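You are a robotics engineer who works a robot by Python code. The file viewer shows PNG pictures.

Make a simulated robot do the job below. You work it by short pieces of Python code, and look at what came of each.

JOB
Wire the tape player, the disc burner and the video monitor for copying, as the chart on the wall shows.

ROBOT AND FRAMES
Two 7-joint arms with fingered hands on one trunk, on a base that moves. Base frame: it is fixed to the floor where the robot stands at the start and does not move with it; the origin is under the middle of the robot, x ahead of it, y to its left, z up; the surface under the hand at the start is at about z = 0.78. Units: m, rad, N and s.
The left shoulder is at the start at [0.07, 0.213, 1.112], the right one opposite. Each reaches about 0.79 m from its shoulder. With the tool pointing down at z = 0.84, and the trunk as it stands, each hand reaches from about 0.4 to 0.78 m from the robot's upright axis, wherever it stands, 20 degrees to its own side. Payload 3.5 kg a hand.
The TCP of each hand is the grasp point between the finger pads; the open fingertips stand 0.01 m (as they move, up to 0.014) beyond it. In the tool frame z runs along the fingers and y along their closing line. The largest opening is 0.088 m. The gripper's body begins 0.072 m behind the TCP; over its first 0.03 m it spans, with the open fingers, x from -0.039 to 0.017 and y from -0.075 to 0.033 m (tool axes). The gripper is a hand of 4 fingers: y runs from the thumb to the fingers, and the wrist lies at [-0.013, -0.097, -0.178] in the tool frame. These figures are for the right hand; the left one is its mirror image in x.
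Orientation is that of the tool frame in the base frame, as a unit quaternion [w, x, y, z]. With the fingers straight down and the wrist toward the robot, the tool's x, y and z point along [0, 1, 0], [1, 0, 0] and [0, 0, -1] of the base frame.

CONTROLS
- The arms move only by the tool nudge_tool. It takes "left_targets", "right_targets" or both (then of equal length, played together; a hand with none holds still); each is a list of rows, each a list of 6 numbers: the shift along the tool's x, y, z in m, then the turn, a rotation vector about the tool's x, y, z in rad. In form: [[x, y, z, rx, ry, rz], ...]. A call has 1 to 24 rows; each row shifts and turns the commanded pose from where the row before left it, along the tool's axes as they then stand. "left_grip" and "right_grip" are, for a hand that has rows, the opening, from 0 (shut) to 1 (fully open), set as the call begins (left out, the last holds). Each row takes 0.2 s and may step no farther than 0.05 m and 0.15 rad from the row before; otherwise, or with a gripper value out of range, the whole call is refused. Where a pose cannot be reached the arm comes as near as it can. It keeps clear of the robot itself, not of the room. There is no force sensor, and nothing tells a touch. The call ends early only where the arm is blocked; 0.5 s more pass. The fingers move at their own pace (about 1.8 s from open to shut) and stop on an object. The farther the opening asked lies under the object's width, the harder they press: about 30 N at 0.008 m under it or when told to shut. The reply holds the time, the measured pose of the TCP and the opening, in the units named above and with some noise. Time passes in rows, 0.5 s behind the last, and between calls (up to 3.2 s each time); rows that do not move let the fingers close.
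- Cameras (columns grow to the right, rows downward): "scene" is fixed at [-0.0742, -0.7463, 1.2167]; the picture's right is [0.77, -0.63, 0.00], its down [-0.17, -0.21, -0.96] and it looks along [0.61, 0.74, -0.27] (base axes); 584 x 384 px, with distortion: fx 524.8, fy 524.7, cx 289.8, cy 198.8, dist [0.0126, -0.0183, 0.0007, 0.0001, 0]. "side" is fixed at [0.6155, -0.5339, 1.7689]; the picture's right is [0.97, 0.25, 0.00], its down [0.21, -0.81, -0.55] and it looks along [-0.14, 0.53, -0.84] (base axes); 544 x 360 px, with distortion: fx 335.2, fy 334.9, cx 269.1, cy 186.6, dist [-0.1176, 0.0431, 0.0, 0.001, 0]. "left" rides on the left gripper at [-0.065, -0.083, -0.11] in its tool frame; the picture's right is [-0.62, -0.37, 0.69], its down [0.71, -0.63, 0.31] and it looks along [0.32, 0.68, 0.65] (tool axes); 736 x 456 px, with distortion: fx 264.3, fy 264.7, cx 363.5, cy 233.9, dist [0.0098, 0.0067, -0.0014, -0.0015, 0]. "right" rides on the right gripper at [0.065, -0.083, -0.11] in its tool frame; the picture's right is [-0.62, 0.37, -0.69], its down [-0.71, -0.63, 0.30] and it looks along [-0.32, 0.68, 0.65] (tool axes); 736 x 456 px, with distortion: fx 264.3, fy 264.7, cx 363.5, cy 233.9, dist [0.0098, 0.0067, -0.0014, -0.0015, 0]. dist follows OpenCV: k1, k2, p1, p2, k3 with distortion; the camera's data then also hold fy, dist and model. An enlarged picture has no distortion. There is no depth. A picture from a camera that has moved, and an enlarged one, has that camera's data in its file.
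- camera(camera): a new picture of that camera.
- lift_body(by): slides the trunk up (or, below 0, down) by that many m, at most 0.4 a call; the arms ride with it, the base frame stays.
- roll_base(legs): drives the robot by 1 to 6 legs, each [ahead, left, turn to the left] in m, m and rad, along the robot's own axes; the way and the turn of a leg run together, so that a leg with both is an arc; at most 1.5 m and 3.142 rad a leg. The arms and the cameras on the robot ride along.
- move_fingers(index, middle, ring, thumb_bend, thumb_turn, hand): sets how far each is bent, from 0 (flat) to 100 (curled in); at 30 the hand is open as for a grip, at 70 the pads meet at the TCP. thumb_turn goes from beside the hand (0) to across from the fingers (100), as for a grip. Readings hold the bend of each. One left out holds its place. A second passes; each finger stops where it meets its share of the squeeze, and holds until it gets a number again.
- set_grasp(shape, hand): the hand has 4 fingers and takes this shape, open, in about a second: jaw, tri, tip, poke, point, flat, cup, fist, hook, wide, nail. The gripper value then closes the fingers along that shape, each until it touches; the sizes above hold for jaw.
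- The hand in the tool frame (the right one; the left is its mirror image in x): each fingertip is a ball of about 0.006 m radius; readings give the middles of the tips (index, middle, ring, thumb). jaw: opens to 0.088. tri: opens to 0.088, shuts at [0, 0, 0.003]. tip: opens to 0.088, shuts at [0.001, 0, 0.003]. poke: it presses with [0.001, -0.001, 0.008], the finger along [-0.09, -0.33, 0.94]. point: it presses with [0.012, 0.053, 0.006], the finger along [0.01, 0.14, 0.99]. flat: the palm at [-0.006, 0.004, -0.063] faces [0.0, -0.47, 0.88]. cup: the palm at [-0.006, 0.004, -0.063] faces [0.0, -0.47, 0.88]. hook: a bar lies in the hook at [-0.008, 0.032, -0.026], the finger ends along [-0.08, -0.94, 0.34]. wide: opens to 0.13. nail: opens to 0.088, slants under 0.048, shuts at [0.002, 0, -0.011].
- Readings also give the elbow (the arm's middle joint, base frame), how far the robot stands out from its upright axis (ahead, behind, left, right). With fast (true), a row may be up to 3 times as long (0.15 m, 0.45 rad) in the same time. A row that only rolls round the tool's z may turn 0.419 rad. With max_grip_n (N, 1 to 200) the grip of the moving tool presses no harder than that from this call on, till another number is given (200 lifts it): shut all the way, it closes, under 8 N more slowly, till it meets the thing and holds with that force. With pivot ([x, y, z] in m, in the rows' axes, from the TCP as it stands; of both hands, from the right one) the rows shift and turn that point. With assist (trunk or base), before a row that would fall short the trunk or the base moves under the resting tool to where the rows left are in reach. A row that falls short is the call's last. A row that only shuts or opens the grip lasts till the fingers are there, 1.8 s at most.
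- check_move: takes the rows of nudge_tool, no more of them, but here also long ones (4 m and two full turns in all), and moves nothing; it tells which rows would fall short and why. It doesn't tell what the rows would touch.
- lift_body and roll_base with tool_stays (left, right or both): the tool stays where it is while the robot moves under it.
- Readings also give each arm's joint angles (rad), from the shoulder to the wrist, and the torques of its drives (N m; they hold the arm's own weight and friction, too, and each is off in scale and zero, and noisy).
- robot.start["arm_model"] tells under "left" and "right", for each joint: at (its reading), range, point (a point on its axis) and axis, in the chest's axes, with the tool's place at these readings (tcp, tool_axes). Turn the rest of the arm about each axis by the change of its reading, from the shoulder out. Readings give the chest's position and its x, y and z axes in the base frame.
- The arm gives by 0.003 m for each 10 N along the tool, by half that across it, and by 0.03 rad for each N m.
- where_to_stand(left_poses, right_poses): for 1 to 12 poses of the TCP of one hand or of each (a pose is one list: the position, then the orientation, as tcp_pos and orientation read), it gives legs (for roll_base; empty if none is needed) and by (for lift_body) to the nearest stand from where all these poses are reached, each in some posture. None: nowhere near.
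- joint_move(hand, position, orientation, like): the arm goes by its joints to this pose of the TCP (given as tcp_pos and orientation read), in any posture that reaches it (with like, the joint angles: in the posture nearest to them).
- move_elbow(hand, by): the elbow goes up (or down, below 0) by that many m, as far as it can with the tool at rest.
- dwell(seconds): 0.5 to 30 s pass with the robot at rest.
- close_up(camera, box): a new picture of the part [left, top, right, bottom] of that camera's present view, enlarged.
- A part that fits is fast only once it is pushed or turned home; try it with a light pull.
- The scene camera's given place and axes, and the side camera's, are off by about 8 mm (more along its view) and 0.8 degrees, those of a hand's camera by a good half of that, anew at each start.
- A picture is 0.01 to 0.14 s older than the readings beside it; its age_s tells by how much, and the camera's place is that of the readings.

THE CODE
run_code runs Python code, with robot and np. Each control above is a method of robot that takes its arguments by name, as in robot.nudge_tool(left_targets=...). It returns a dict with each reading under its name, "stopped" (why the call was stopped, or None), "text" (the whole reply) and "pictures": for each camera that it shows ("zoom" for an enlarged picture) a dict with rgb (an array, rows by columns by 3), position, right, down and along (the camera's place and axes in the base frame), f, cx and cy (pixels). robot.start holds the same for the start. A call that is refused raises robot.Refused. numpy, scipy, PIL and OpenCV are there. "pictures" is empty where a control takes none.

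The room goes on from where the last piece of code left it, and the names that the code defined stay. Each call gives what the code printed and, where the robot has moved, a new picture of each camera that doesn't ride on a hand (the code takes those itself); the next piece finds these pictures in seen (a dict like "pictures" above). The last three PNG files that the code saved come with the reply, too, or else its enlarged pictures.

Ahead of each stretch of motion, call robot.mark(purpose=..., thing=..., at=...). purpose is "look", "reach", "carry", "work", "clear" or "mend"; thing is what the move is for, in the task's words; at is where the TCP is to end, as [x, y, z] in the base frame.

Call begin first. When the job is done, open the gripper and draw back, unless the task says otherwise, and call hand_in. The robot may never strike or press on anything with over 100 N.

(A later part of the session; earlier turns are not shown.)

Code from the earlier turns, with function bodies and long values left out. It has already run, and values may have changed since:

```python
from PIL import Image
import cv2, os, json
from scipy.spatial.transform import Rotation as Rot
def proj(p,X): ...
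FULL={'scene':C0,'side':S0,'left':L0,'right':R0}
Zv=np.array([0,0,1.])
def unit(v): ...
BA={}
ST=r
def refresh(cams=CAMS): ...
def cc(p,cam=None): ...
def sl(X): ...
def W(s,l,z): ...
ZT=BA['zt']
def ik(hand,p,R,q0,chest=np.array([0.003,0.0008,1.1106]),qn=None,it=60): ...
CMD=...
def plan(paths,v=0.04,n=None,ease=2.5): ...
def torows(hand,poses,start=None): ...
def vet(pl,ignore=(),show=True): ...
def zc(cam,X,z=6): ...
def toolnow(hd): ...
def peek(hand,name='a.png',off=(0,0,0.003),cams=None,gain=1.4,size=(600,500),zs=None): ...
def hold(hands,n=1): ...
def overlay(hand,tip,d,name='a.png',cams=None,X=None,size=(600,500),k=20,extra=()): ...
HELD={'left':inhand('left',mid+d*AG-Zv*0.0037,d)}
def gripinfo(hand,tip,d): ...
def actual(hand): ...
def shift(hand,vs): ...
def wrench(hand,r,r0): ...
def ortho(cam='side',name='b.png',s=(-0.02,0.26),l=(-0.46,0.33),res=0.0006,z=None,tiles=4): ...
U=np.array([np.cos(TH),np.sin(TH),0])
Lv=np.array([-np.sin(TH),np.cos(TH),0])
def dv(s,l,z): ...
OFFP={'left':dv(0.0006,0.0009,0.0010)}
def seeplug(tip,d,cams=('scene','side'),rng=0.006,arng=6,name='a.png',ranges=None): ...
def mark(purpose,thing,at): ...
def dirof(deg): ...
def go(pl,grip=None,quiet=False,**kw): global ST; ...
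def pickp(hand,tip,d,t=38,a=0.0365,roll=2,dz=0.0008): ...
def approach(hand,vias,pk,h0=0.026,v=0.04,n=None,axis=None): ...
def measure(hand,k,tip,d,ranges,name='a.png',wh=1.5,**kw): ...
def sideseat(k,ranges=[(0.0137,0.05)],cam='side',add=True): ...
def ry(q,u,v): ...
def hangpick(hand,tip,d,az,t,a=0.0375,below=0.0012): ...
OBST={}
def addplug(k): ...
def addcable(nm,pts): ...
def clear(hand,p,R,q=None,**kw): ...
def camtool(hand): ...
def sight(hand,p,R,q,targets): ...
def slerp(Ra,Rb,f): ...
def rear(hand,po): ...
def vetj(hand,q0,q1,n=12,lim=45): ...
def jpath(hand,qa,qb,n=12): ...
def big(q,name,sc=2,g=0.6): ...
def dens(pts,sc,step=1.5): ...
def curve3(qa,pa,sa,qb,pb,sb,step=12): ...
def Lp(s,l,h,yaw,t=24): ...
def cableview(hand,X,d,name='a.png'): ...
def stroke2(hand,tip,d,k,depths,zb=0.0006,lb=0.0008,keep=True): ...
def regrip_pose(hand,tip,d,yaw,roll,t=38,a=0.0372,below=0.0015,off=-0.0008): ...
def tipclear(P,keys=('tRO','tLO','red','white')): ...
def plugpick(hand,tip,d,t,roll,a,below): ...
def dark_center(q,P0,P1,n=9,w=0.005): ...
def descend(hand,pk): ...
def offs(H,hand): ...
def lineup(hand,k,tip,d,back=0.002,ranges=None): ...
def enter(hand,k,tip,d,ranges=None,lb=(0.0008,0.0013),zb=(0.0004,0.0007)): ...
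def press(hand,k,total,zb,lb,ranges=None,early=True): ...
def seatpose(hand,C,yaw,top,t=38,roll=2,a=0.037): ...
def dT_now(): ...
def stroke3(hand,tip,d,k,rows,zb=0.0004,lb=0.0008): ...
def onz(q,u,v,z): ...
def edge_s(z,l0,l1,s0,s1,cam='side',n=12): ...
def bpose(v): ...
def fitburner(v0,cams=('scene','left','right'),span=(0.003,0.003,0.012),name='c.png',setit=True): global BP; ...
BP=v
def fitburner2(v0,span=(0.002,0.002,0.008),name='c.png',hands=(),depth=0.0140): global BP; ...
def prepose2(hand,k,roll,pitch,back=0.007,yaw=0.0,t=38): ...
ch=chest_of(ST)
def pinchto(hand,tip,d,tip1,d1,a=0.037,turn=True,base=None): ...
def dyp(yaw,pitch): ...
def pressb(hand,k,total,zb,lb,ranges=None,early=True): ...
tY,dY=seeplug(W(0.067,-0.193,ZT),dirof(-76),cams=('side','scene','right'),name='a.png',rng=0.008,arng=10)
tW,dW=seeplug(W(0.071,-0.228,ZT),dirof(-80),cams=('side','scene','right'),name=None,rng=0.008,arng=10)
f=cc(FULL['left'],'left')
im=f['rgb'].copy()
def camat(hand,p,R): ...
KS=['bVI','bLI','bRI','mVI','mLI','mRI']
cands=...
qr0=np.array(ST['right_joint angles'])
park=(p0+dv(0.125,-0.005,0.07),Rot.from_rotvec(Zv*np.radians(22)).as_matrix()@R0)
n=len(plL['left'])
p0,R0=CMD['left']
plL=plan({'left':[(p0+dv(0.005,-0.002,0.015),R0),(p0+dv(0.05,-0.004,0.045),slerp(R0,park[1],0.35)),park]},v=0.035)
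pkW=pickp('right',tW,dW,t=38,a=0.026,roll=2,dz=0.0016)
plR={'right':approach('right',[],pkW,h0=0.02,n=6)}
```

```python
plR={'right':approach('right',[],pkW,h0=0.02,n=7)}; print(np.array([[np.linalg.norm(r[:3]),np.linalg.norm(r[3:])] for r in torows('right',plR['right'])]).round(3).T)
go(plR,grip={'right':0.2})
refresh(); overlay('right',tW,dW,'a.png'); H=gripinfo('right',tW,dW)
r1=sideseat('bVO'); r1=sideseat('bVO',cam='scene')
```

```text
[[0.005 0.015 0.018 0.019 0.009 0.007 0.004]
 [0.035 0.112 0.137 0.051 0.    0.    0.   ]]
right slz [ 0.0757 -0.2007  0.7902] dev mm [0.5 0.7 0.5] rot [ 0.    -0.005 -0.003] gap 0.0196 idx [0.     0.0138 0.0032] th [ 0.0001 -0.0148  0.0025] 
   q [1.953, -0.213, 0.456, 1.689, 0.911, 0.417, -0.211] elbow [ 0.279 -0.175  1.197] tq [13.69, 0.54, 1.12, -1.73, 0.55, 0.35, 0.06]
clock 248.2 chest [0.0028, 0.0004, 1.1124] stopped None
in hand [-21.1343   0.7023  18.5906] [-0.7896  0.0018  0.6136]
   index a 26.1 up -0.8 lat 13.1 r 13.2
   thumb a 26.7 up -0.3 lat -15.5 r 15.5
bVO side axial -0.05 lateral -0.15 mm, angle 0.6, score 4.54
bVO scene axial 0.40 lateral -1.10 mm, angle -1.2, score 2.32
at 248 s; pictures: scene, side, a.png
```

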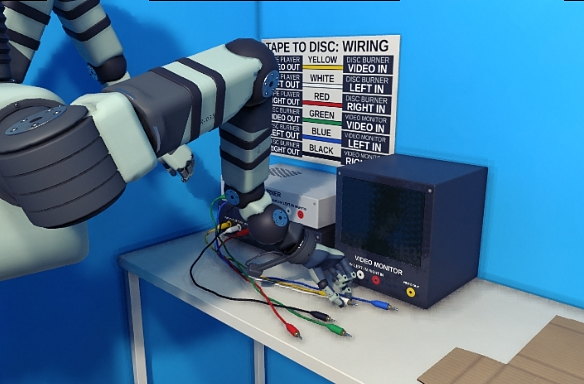

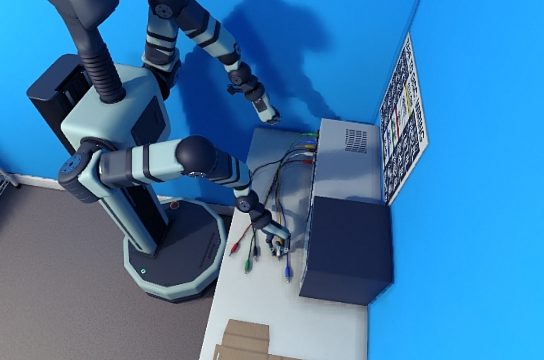

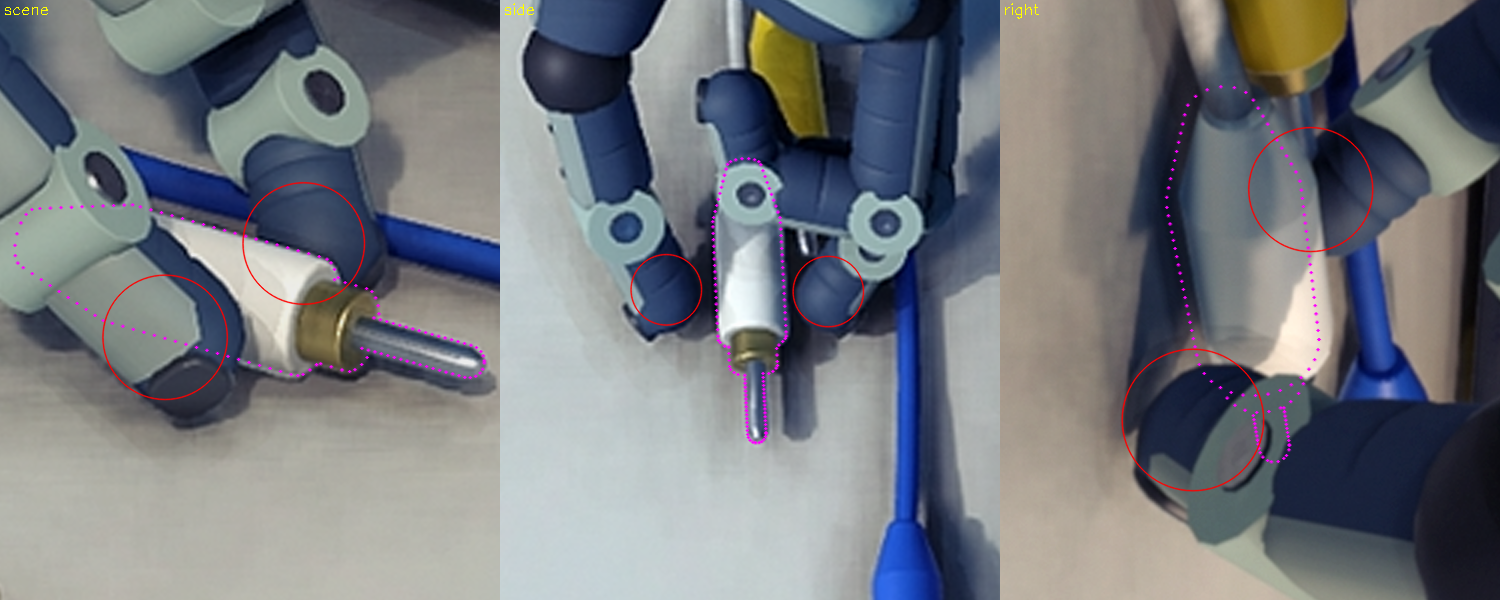

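```python
p0,R0=CMD['right']
go(shift('right',[Zv*0.0007,Zv*0.0007]),grip={'right':0.0},max_grip_n=6,quiet=True)
Rn=Rot.from_rotvec(Zv*np.radians(4)).as_matrix()@R0
tg=p0+dv(0.029,0.002,0.001)
mark('carry','white cable plug, aside to free the yellow plug',tg)
go({'right':[(p0+dv(0.003,0,0.002),R0),(p0+dv(0.013,0.001,0.004),slerp(R0,Rn,0.4)),(p0+dv(0.025,0.002,0.003),slerp(R0,Rn,0.85)),(tg,Rn)]})
refresh()
tY,dY=seeplug(tY,dY,cams=('side','scene','right'),name='a.png',rng=0.006,arng=8)
qa=zc('right',W(0.085,-0.16,ZT),2.0); big(qa,'b.png',2,0.8); ortho('side','c.png')
```

```text
right slz [ 0.104  -0.1993  0.791 ] dev mm [-0.1  0.1  0.3] rot [ 0.004 -0.002 -0.004] gap 0.0083 idx [0.0018 0.0087 0.003 ] th [-0.0002 -0.0111  0.0019] 
   q [1.983, -0.199, 0.476, 1.847, 0.932, 0.522, -0.162] elbow [ 0.28  -0.178  1.204] tq [12.22, 1.03, 1.25, -1.8, 0.62, 0.23, 0.05]
clock 251.0 chest [0.0029, 0.0013, 1.1133] stopped None
plug tip [ 0.0654 -0.1938  0.7868] yaw -74.0 moved [-0.1 -0.1  1.7] score 3.06
at 251 s; pictures: scene, side, a.png, b.png, c.png
```

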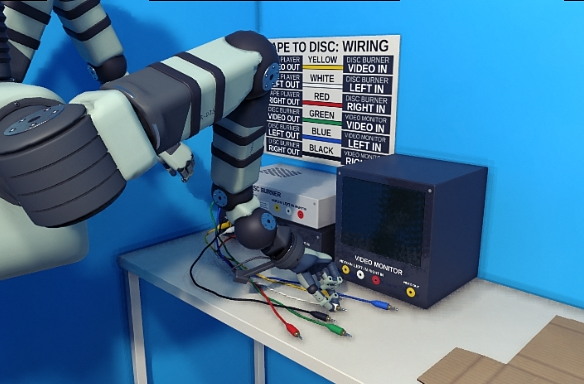

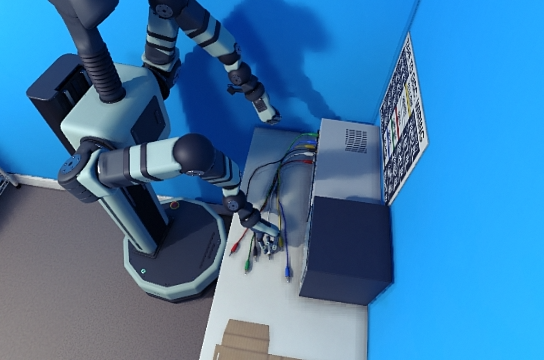

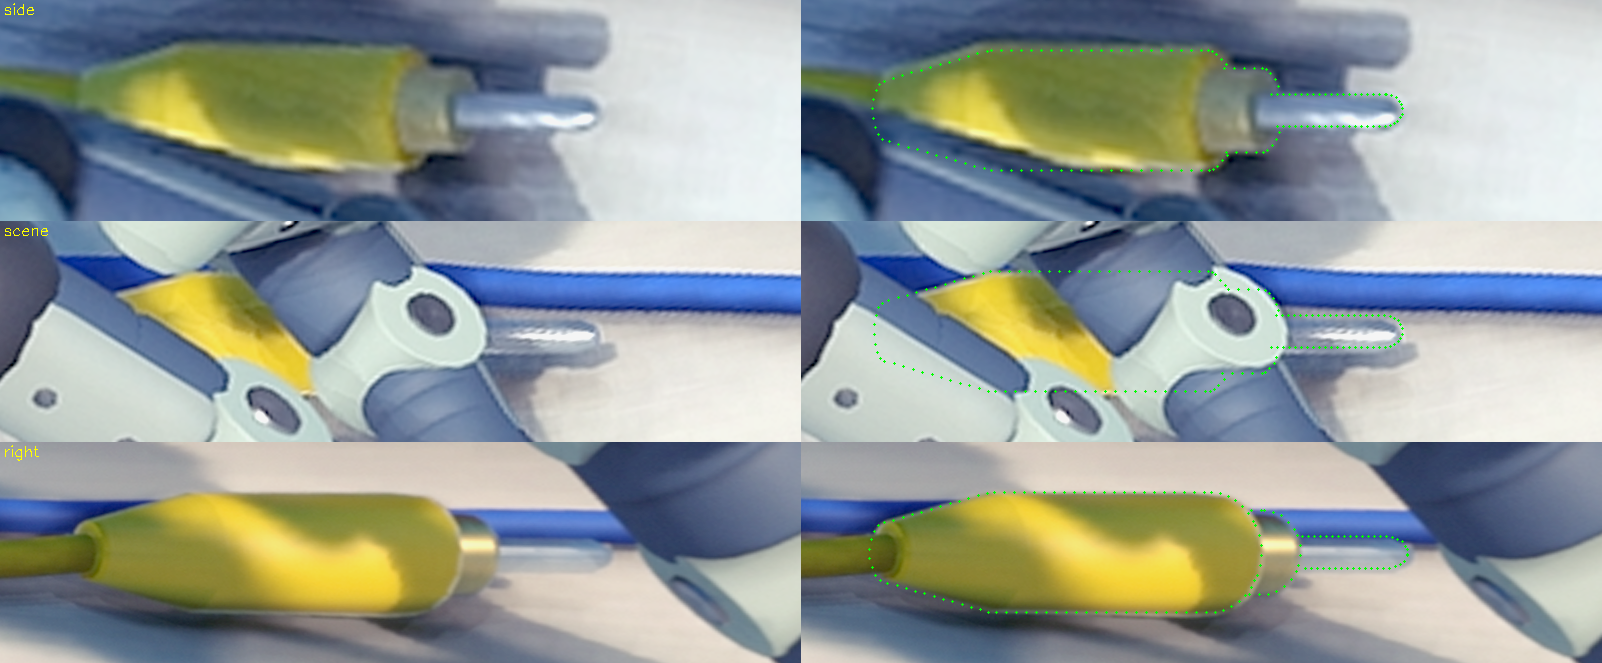

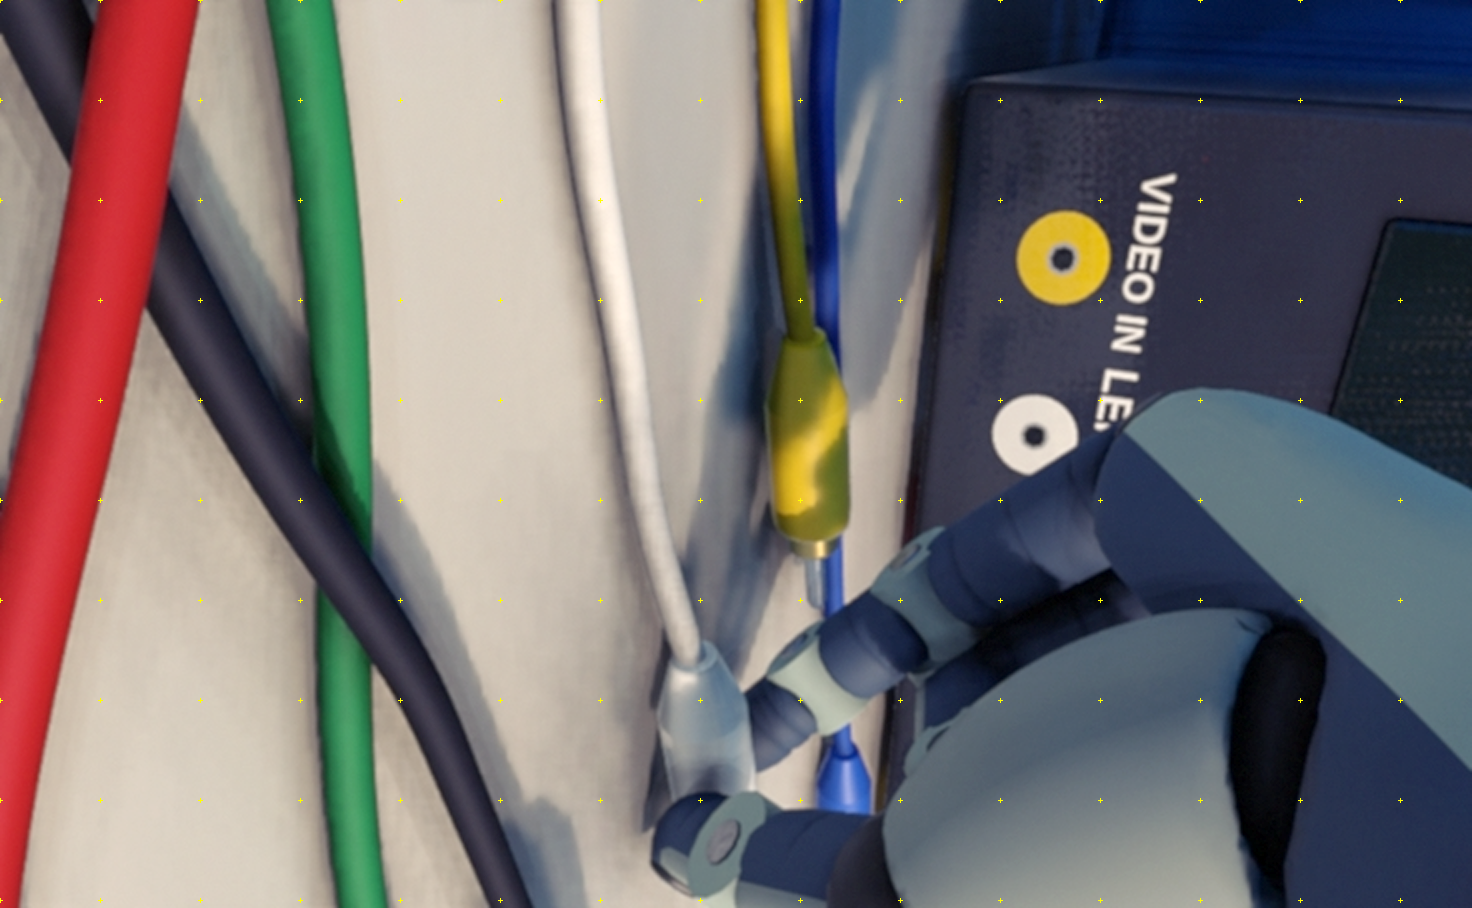

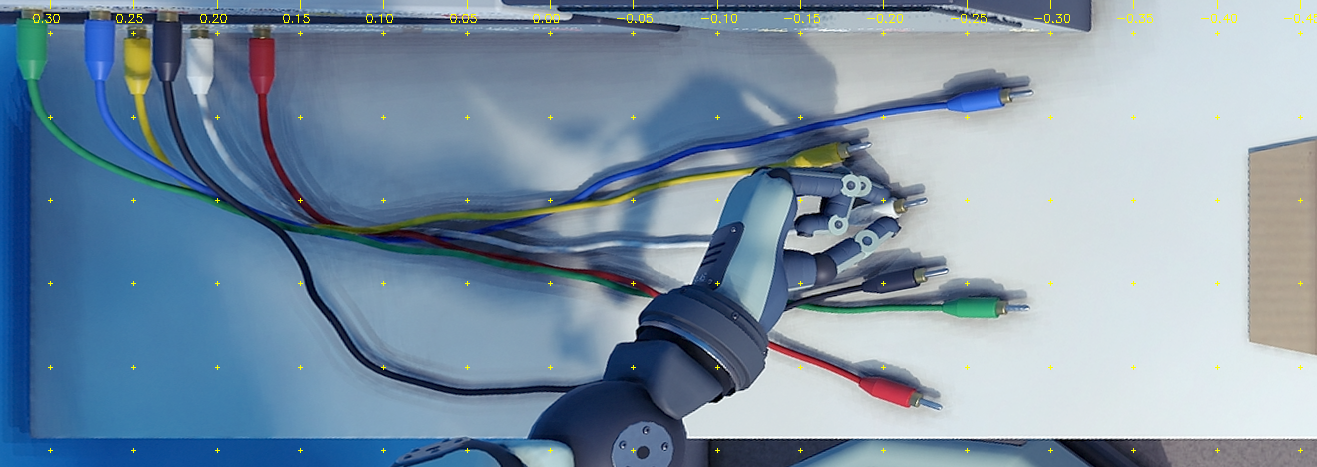

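```python
p,R=camtool('right'); t_=W(0.098,-0.228,ZT+0.006); d_=dirof(-76)
t_,d_=measure('right',None,t_,d_,{'scene':[(0,0.021)],'side':[(0,0.03)],'right':[(0.034,0.0505)]},'a.png',iters=(0.003,0.002,0.0015,0.001,0.0006,0.0005)); H=gripinfo('right',t_,d_); print(offs(H,'right'),sl(t_),np.degrees(np.arcsin(d_[2])))
overlay('right',t_,d_,'b.png'); print(sl(p),sl(CMD['right'][0]))
```

```text
state fix right ['mVI', 'mLI'] [-0.3 -0.8 -1.3  0.   1.1 -0.9] res [-0.1 -0.1 -0.1  0.2]
fit [('scene', 190, 199, 0.08), ('side', 225, 242, 0.19), ('right', 93, 93, 0.05)] sd [0.03 0.04 0.04 0.05 0.04]
in hand [-20.3454  -1.1699  19.6782] [-0.7822  0.0075  0.623 ]
   index a 27.6 up -0.8 lat 10.1 r 10.1
   thumb a 26.9 up 1.4 lat -9.7 r 9.8
2.7175945082511115 [ 0.0992 -0.2274  0.7864] -0.677472083735304
[ 0.1049 -0.1998  0.7894] [ 0.1041 -0.1994  0.7907]
at 251 s; pictures: a.png, b.png
```

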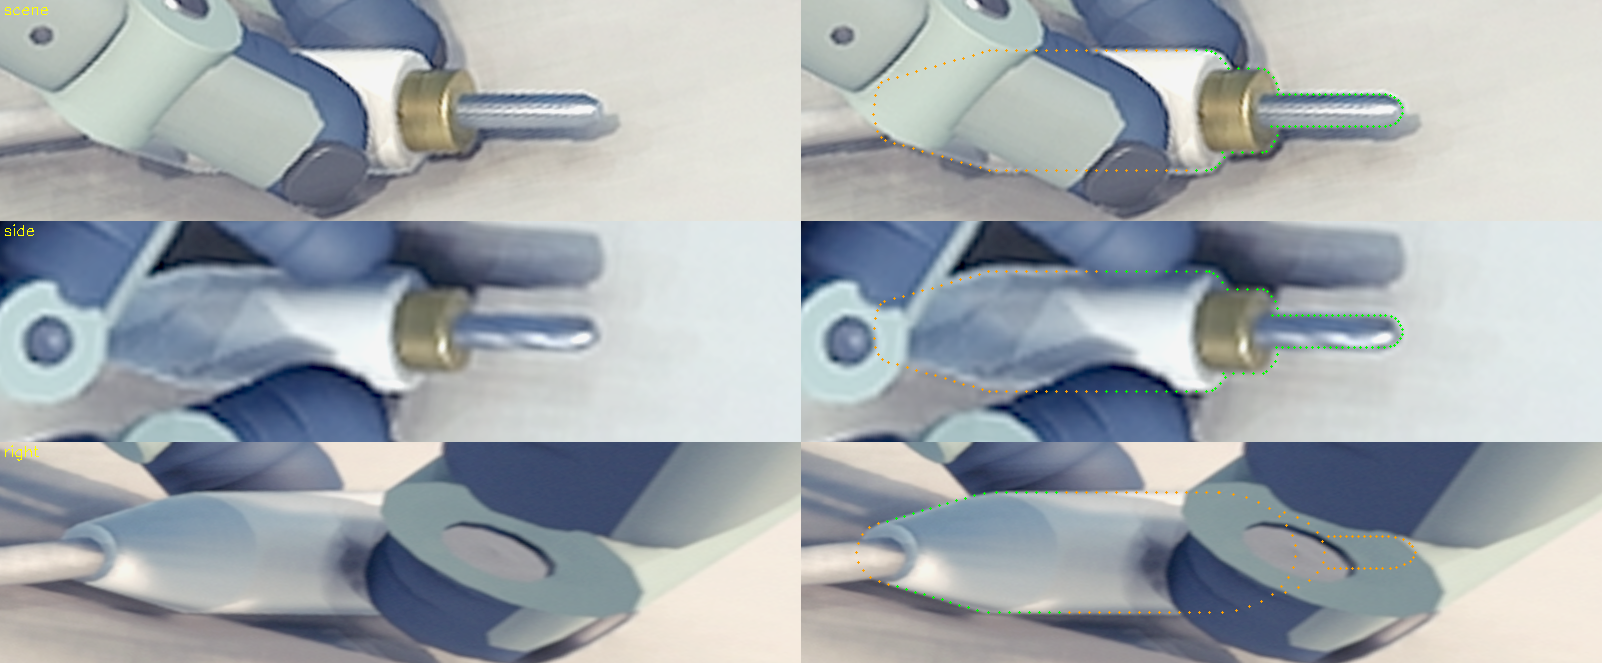

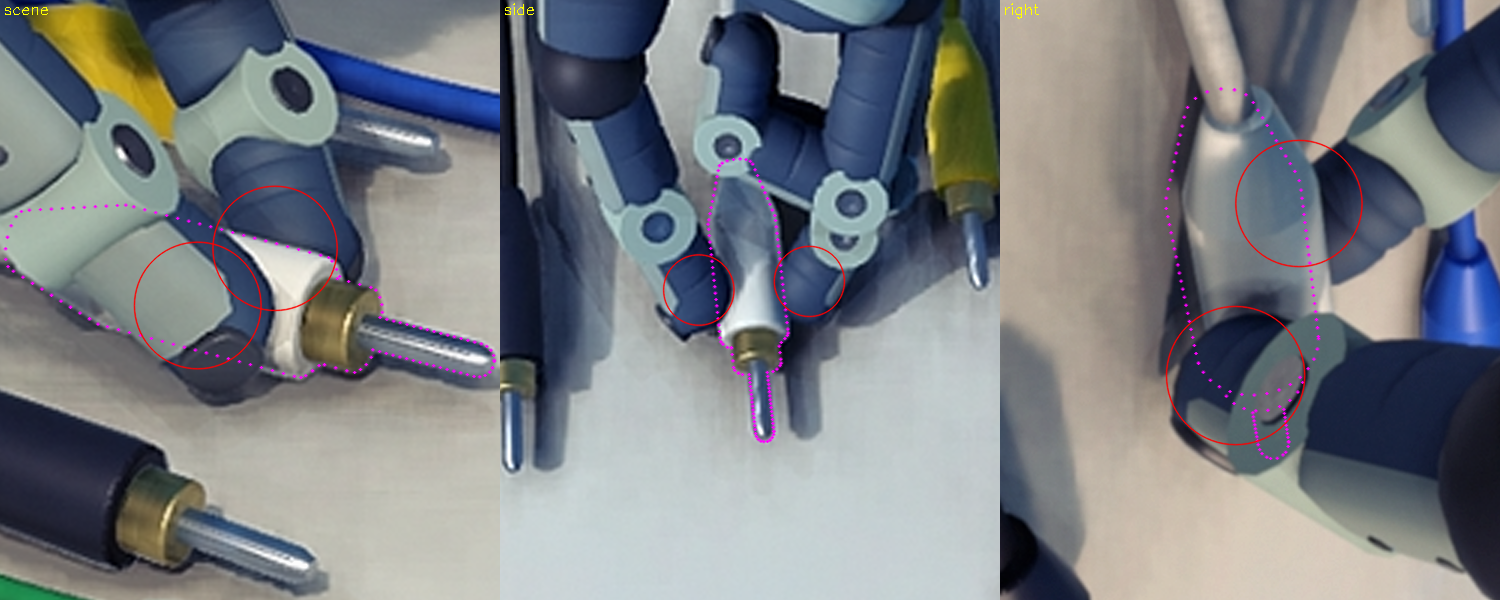

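```python
tY=W(0.0661,-0.1941,ZT+0.006); dY=dirof(-75.9)
OFFP['right']=dv(0.0003,-0.0003,0.0008)
pk=pickp('right',tY,dY,t=39,a=0.0368,roll=2,dz=0.0017); pk=(pk[0]+dv(0.0005,0,0),pk[1])
mark('reach','yellow cable plug',pk[0])
go(hold(['right'],1),grip={'right':0.2},quiet=True)
p0,R0=CMD['right']; dp=pk[0]-p0
rows=[(p0+dp*w*np.array([1,1,0])+Zv*(z+(pk[0][2]-p0[2])*w),slerp(R0,pk[1],w)) for w,z in ((0.0,0.008),(0.12,0.018),(0.5,0.022),(0.88,0.019),(1,0.011),(1,0.004),(1,0))]
vet({'right':rows}); go({'right':rows})
refresh(); overlay('right',tY,dY,'a.png'); H=gripinfo('right',tY,dY)
```

```text
right 7 rows; ikerr 0.0001 q [ 1.92 -0.3   0.51  1.62  0.95  0.39 -0.23] {'table': (2, 0, 6)} | ['every row is in reach']
right slz [ 0.0765 -0.1545  0.791 ] dev mm [0.9 2.  1.2] rot [-0.    -0.001  0.007] gap 0.0176 idx [-0.0011  0.0148  0.0028] th [ 0.     -0.0145  0.0016] 
   q [1.888, -0.223, 0.609, 1.627, 1.047, 0.457, -0.286] elbow [ 0.273 -0.168  1.182] tq [13.15, 0.77, 2.08, -2.41, 0.42, 0.3, 0.02]
clock 254.3 chest [0.0029, 0.0014, 1.1134] stopped None
in hand [-29.3573   0.4905  26.5218] [-0.7777 -0.0056  0.6286]
   index a 37.0 up 0.7 lat 14.1 r 14.1
   thumb a 38.4 up 0.9 lat -15.2 r 15.2
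at 254 s; pictures: scene, side, a.png
```

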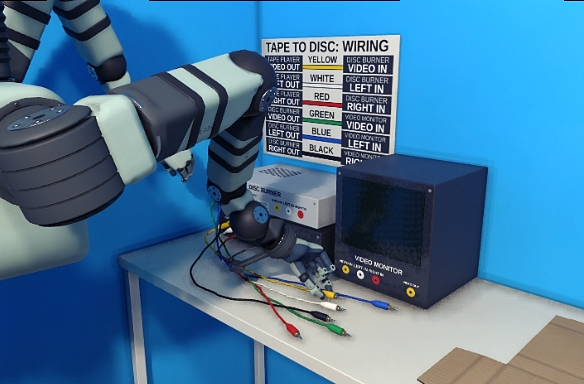

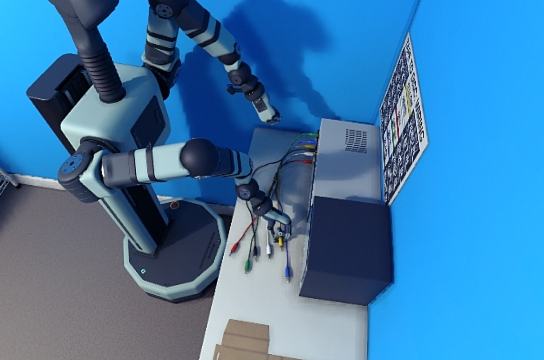

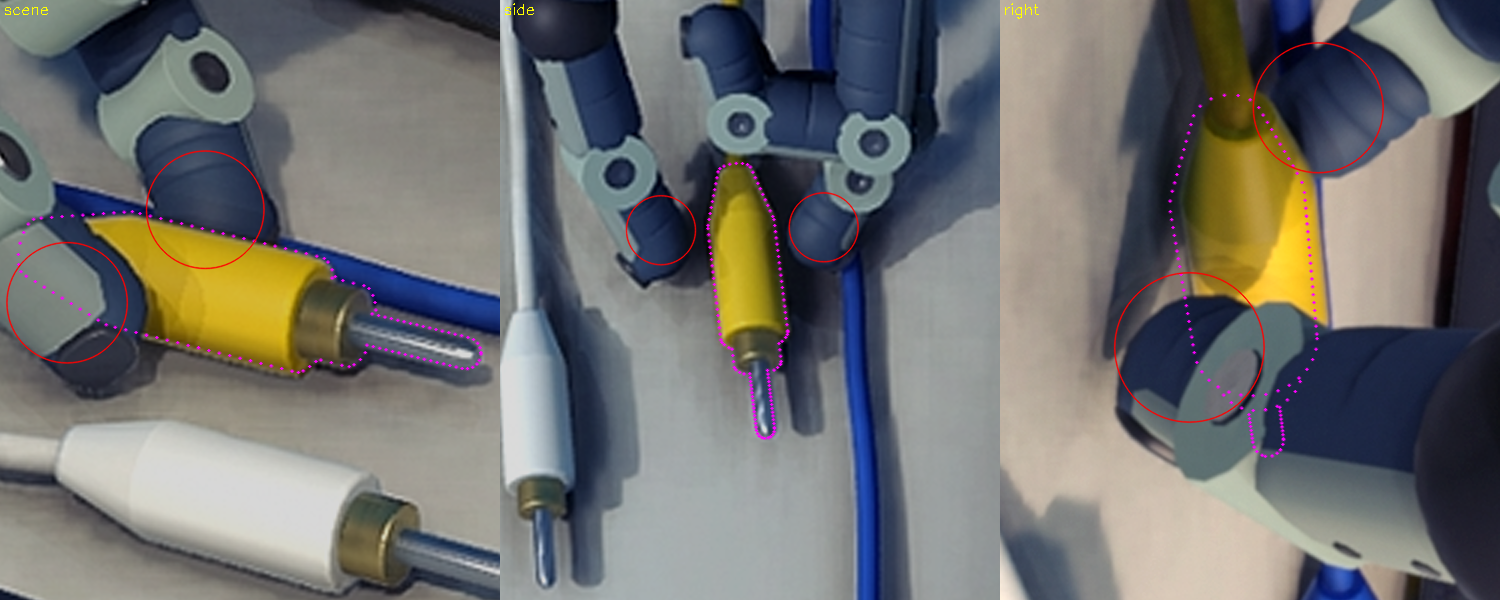

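```python
r_free=ST
go(shift('right',[dY*0.0006,dY*0.001]),grip={'right':0.0},max_grip_n=6); print(wrench('right',ST,r_free))
refresh()
RP={'scene':[(0,0.028)],'side':[(0,0.032)],'right':[(0.039,0.0505)]}
t_,d_=measure('right',None,tY,dY,RP,'a.png',iters=(0.003,0.002,0.0015,0.001,0.0006,0.0005)); H=gripinfo('right',t_,d_); print(offs(H,'right'),sl(t_),np.degrees(np.arcsin(d_[2])))
peek('right','b.png')
```

```text
right slz [ 0.0761 -0.1558  0.7902] dev mm [0.7 1.6 0.4] rot [-0.001 -0.002  0.006] gap 0.0084 idx [0.0002 0.0092 0.0032] th [-0.0001 -0.0117  0.0016] 
   q [1.888, -0.22, 0.606, 1.63, 1.044, 0.461, -0.286] elbow [ 0.274 -0.17   1.178] tq [11.97, 1.38, 2.01, -1.9, 0.33, 0.05, -0.02]
clock 255.8 chest [0.0029, 0.0015, 1.1134] stopped None
[-0.4  0.6  1.8]
state fix right ['tRI', 'mVO'] [-1.4 -0.3 -0.1  1.5  0.3 -1.7] res [ 0.2 -0.  -0.3  0.1]
fit [('scene', 166, 235, 0.26), ('side', 252, 256, 0.16), ('right', 70, 70, 0.06)] sd [0.03 0.06 0.06 0.06 0.06]
in hand [-30.3681  -0.5295  24.1516] [-0.8081  0.0135  0.5889]
   index a 36.9 up -1.1 lat 10.2 r 10.3
   thumb a 37.9 up 0.4 lat -10.7 r 10.7
1.634593926214234 [ 0.067  -0.195   0.7888] 2.855421107427506
at 256 s; pictures: scene, side, a.png, b.png
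```

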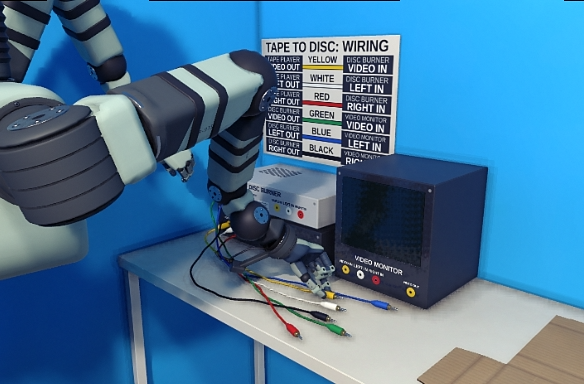

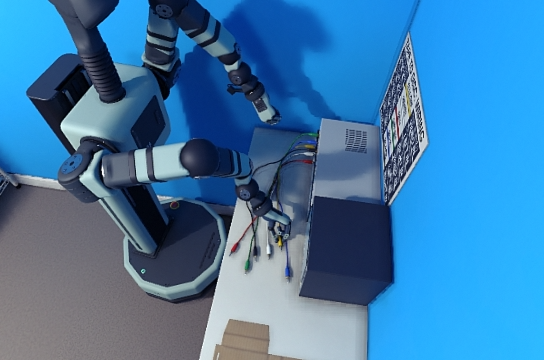

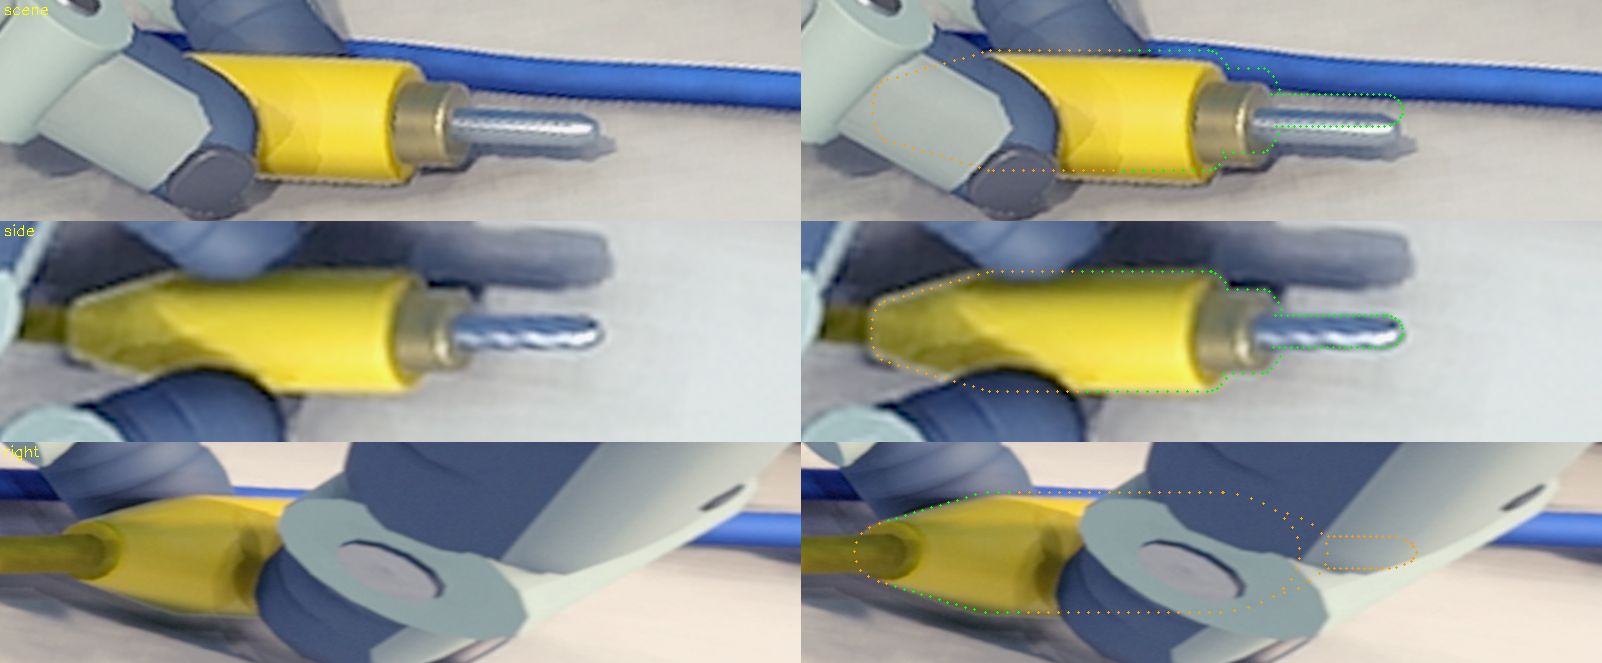

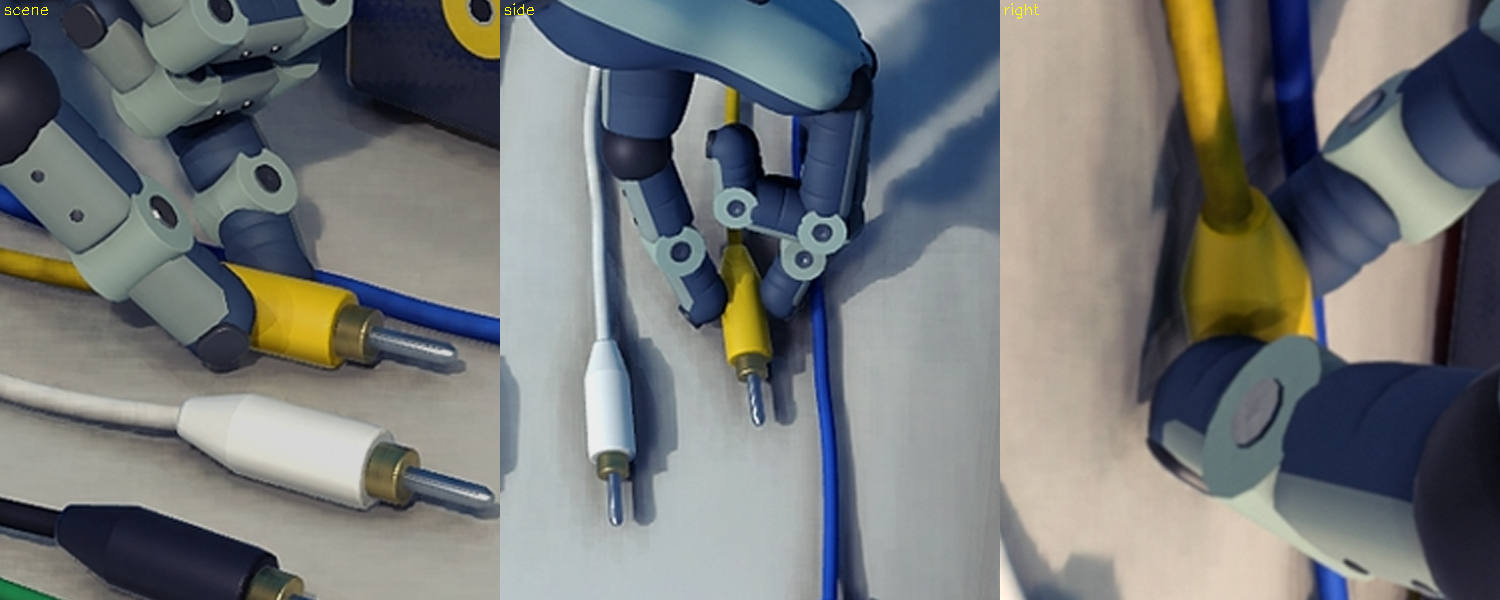

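```python
HELD['right']=(np.array([-0.0295,-0.0006,0.0255]),unit(np.array([-0.78,0.005,0.626])))
fitburner2(BP,span=(0.0015,0.0015,0.006))
OBST.pop('yellow',None); OBST.pop('white',None); OBST.pop('red',None)
p0,R0=CMD['right']
po=prepose2('right','bVI',3,5,0.006,-1); po=(po[0]-OFFP['right']*[1,1,-1],po[1])
def carryrows(hand,wps,v=0.036,lead=(0.0008,0.003)):
    p0,R0=CMD[hand]; keep=CMD[hand]; CMD[hand]=[p0+Zv*lead[-1],R0]
    pl=plan({hand:wps},v=v); CMD[hand]=keep
    pl[hand]=[(p0+Zv*z,R0) for z in lead]+pl[hand]; return pl
pl=carryrows('right',[(p0+dv(0.006,0.012,0.03),slerp(R0,po[1],0.06)),(W(0.1,-0.05,ZT+0.09),slerp(R0,po[1],0.55)),(po[0]+dv(0.03,-0.008,0.002),slerp(R0,po[1],0.95)),po])
vet(pl); print(np.array([sl(p+R@HELD['right'][0]) for p,R in pl['right']]).round(3))
```

```text
burner ds -4.56 dl 1.99 mm turn -0.86 deg
right 17 rows; ikerr 0.0000 q [ 2.12 -0.14  0.61  1.61 -0.04  0.24 -1.67] {'tape': (36, 0, 16), 'burner': (36, 0, 16), 'table': (2, 0, 0)} | ['every row is in reach']
[[ 0.066 -0.195  0.789]
 [ 0.066 -0.195  0.792]
 [ 0.067 -0.192  0.799]
 [ 0.07  -0.181  0.821]
 [ 0.071 -0.164  0.835]
 [ 0.071 -0.147  0.845]
 [ 0.072 -0.13   0.853]
 [ 0.071 -0.112  0.859]
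 [ 0.07  -0.094  0.865]
 [ 0.069 -0.074  0.871]
 [ 0.065 -0.052  0.878]
 [ 0.061 -0.029  0.884]
 [ 0.054 -0.004  0.89 ]
 [ 0.045  0.019  0.895]
 [ 0.033  0.041  0.897]
 [ 0.01   0.051  0.896]
 [ 0.002  0.053  0.896]]
at 256 s; pictures: scene, side, c.png
```

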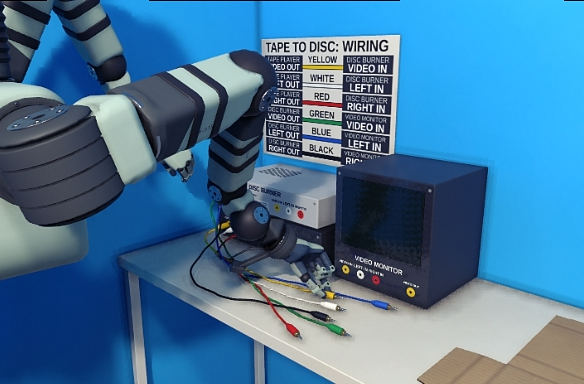

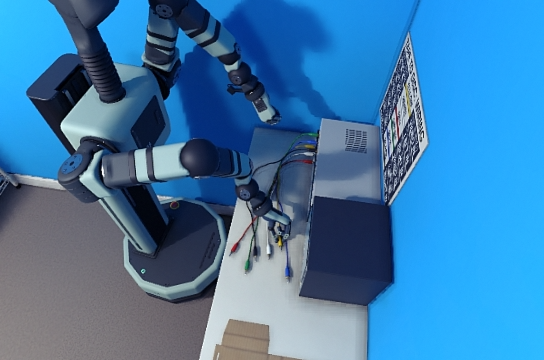

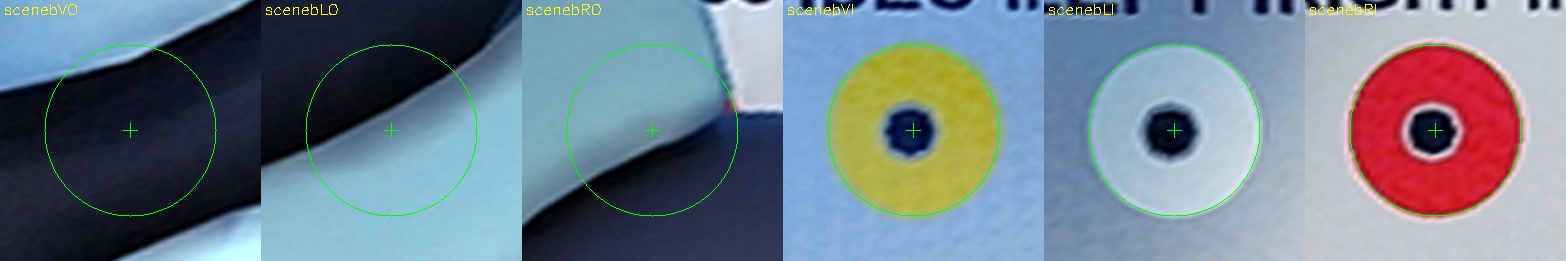

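```python
mark('carry','yellow cable plug to disc burner VIDEO IN',po[0])
go(pl,grip={'right':0.0},max_grip_n=14)
refresh(); S=BA['sock']['bVI']
RRP={'scene':[(0,0.024)],'side':[(0,0.024)],'right':[(0.039,0.0505),(0,0.005,1)]}
p,R=camtool('right'); t_,d_=p+R@HELD['right'][0],R@HELD['right'][1]
tip,d=measure('right','bVI',t_,d_,RRP,'a.png',iters=(0.004,0.003,0.002,0.0015,0.001,0.0006,0.0005)); H=gripinfo('right',tip,d); print(offs(H,'right'))
peek('right','b.png')
```

```text
right slz [0.0404 0.053  0.8953] dev mm [-0.  -1.4  1.7] rot [-0.005 -0.002  0.   ] gap 0.0048 idx [0.0001 0.0074 0.0039] th [ 0.0006 -0.0105  0.0027] 
   q [2.129, -0.131, 0.625, 1.632, -0.024, 0.246, -1.677] elbow [ 0.298 -0.194  1.248] tq [13.51, 2.89, 3.2, -3.72, -0.79, 0.53, 0.05]
clock 259.7 chest [0.0035, 0.001, 1.1124] stopped None
state fix right ['bVI', 'bLI', 'tVI', 'tLI', 'tRI'] [-0.8 -0.7 -0.5 -0.1  0.8 -0.8] res [ 0.3  0.  -0.1 -0.2  0.3  0.2 -0.3  0.2 -0.4 -0.3]
fit [('scene', 63, 224, 0.2), ('side', 30, 206, 0.39), ('right', 61, 97, 0.14)] sd [0.06 0.12 0.09 0.1  0.08]
tip vs bVI (s,l,z) mm [ 4.64  2.81 -2.36] yaw/pitch deg [-4.3  4.1]
in hand [-29.9129   3.0873  28.8044] [-0.7683 -0.0519  0.6379]
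   index a 39.2 up -0.0 lat 2.3 r 2.3
   thumb a 39.4 up 0.6 lat -15.7 r 15.7
3.049067204447146
at 261 s; pictures: scene, side, a.png, b.png
```

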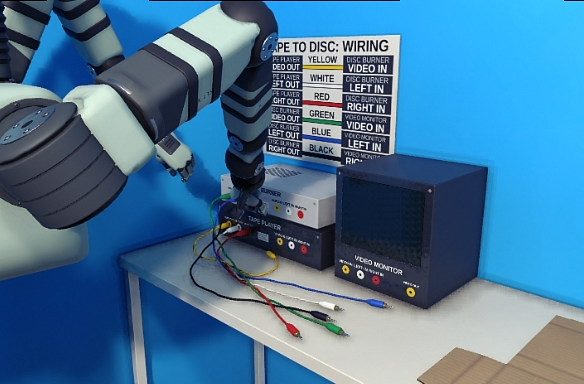

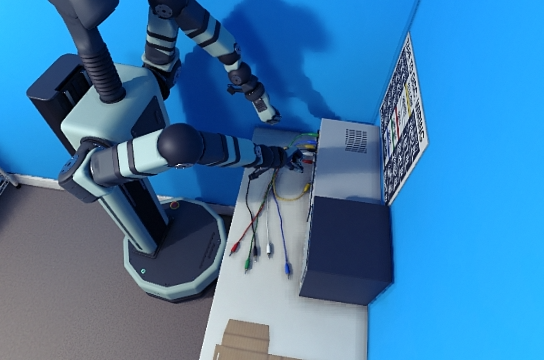

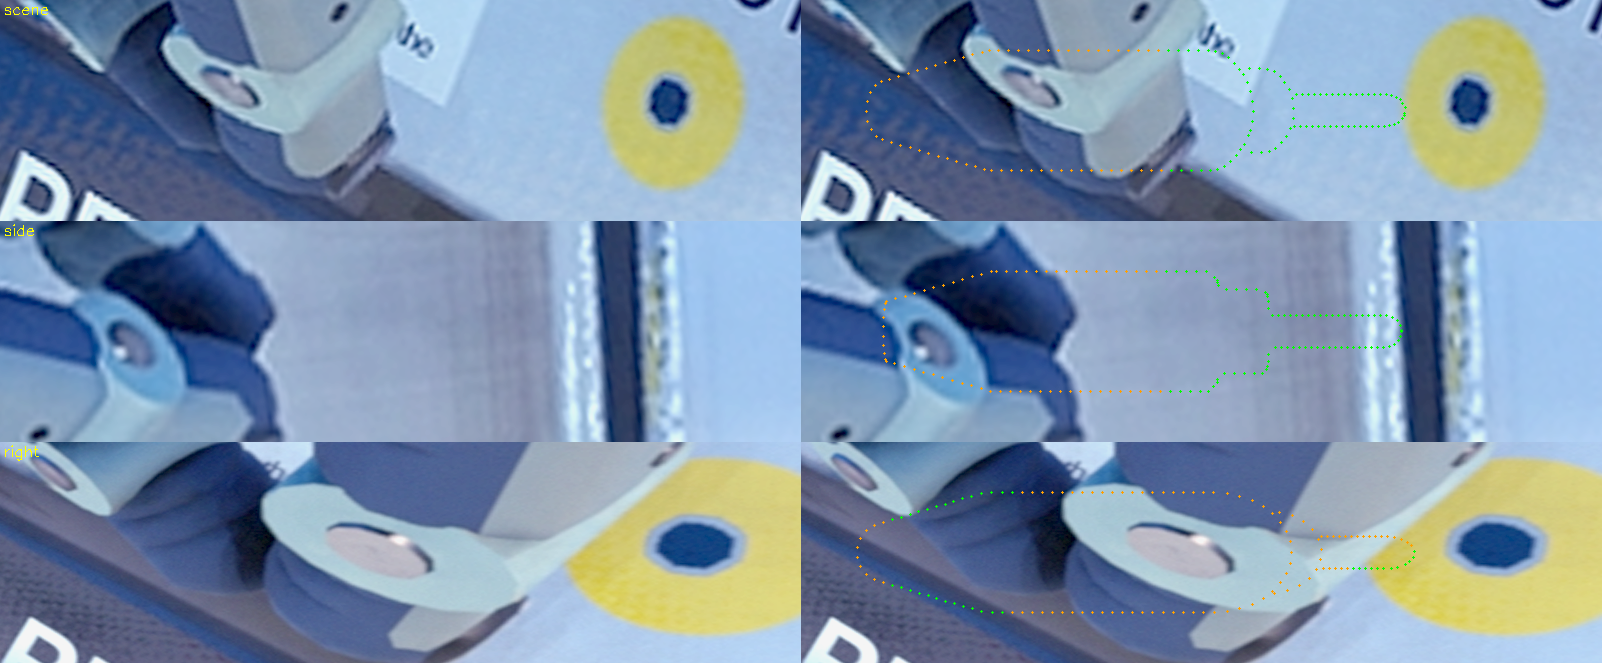

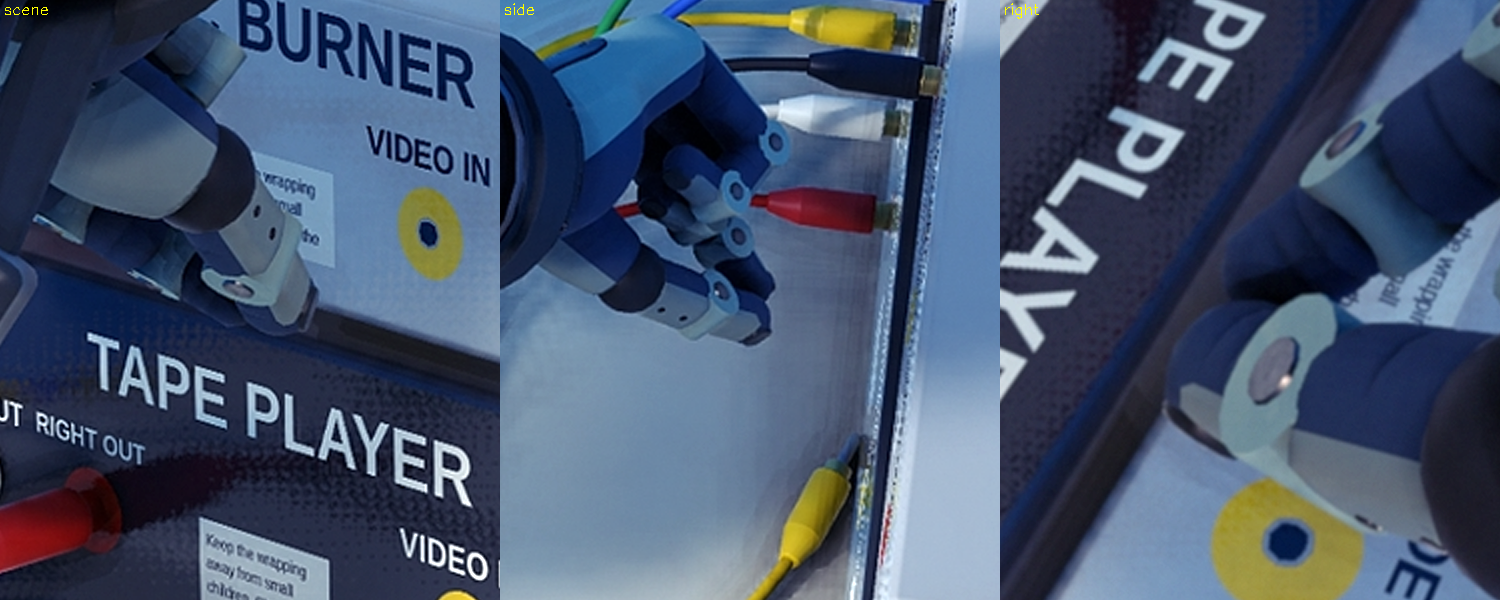

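```python
ortho('side','a.png',s=(-0.02,0.25),l=(-0.3,0.2),res=0.0004)
qa=zc('scene',W(0.07,0.0,ZT+0.02),3.5); big(qa,'b.png',2,0.7)
big(FULL['right'],'c.png',2,0.7)
```

```text
at 261 s; pictures: a.png, b.png, c.png
```

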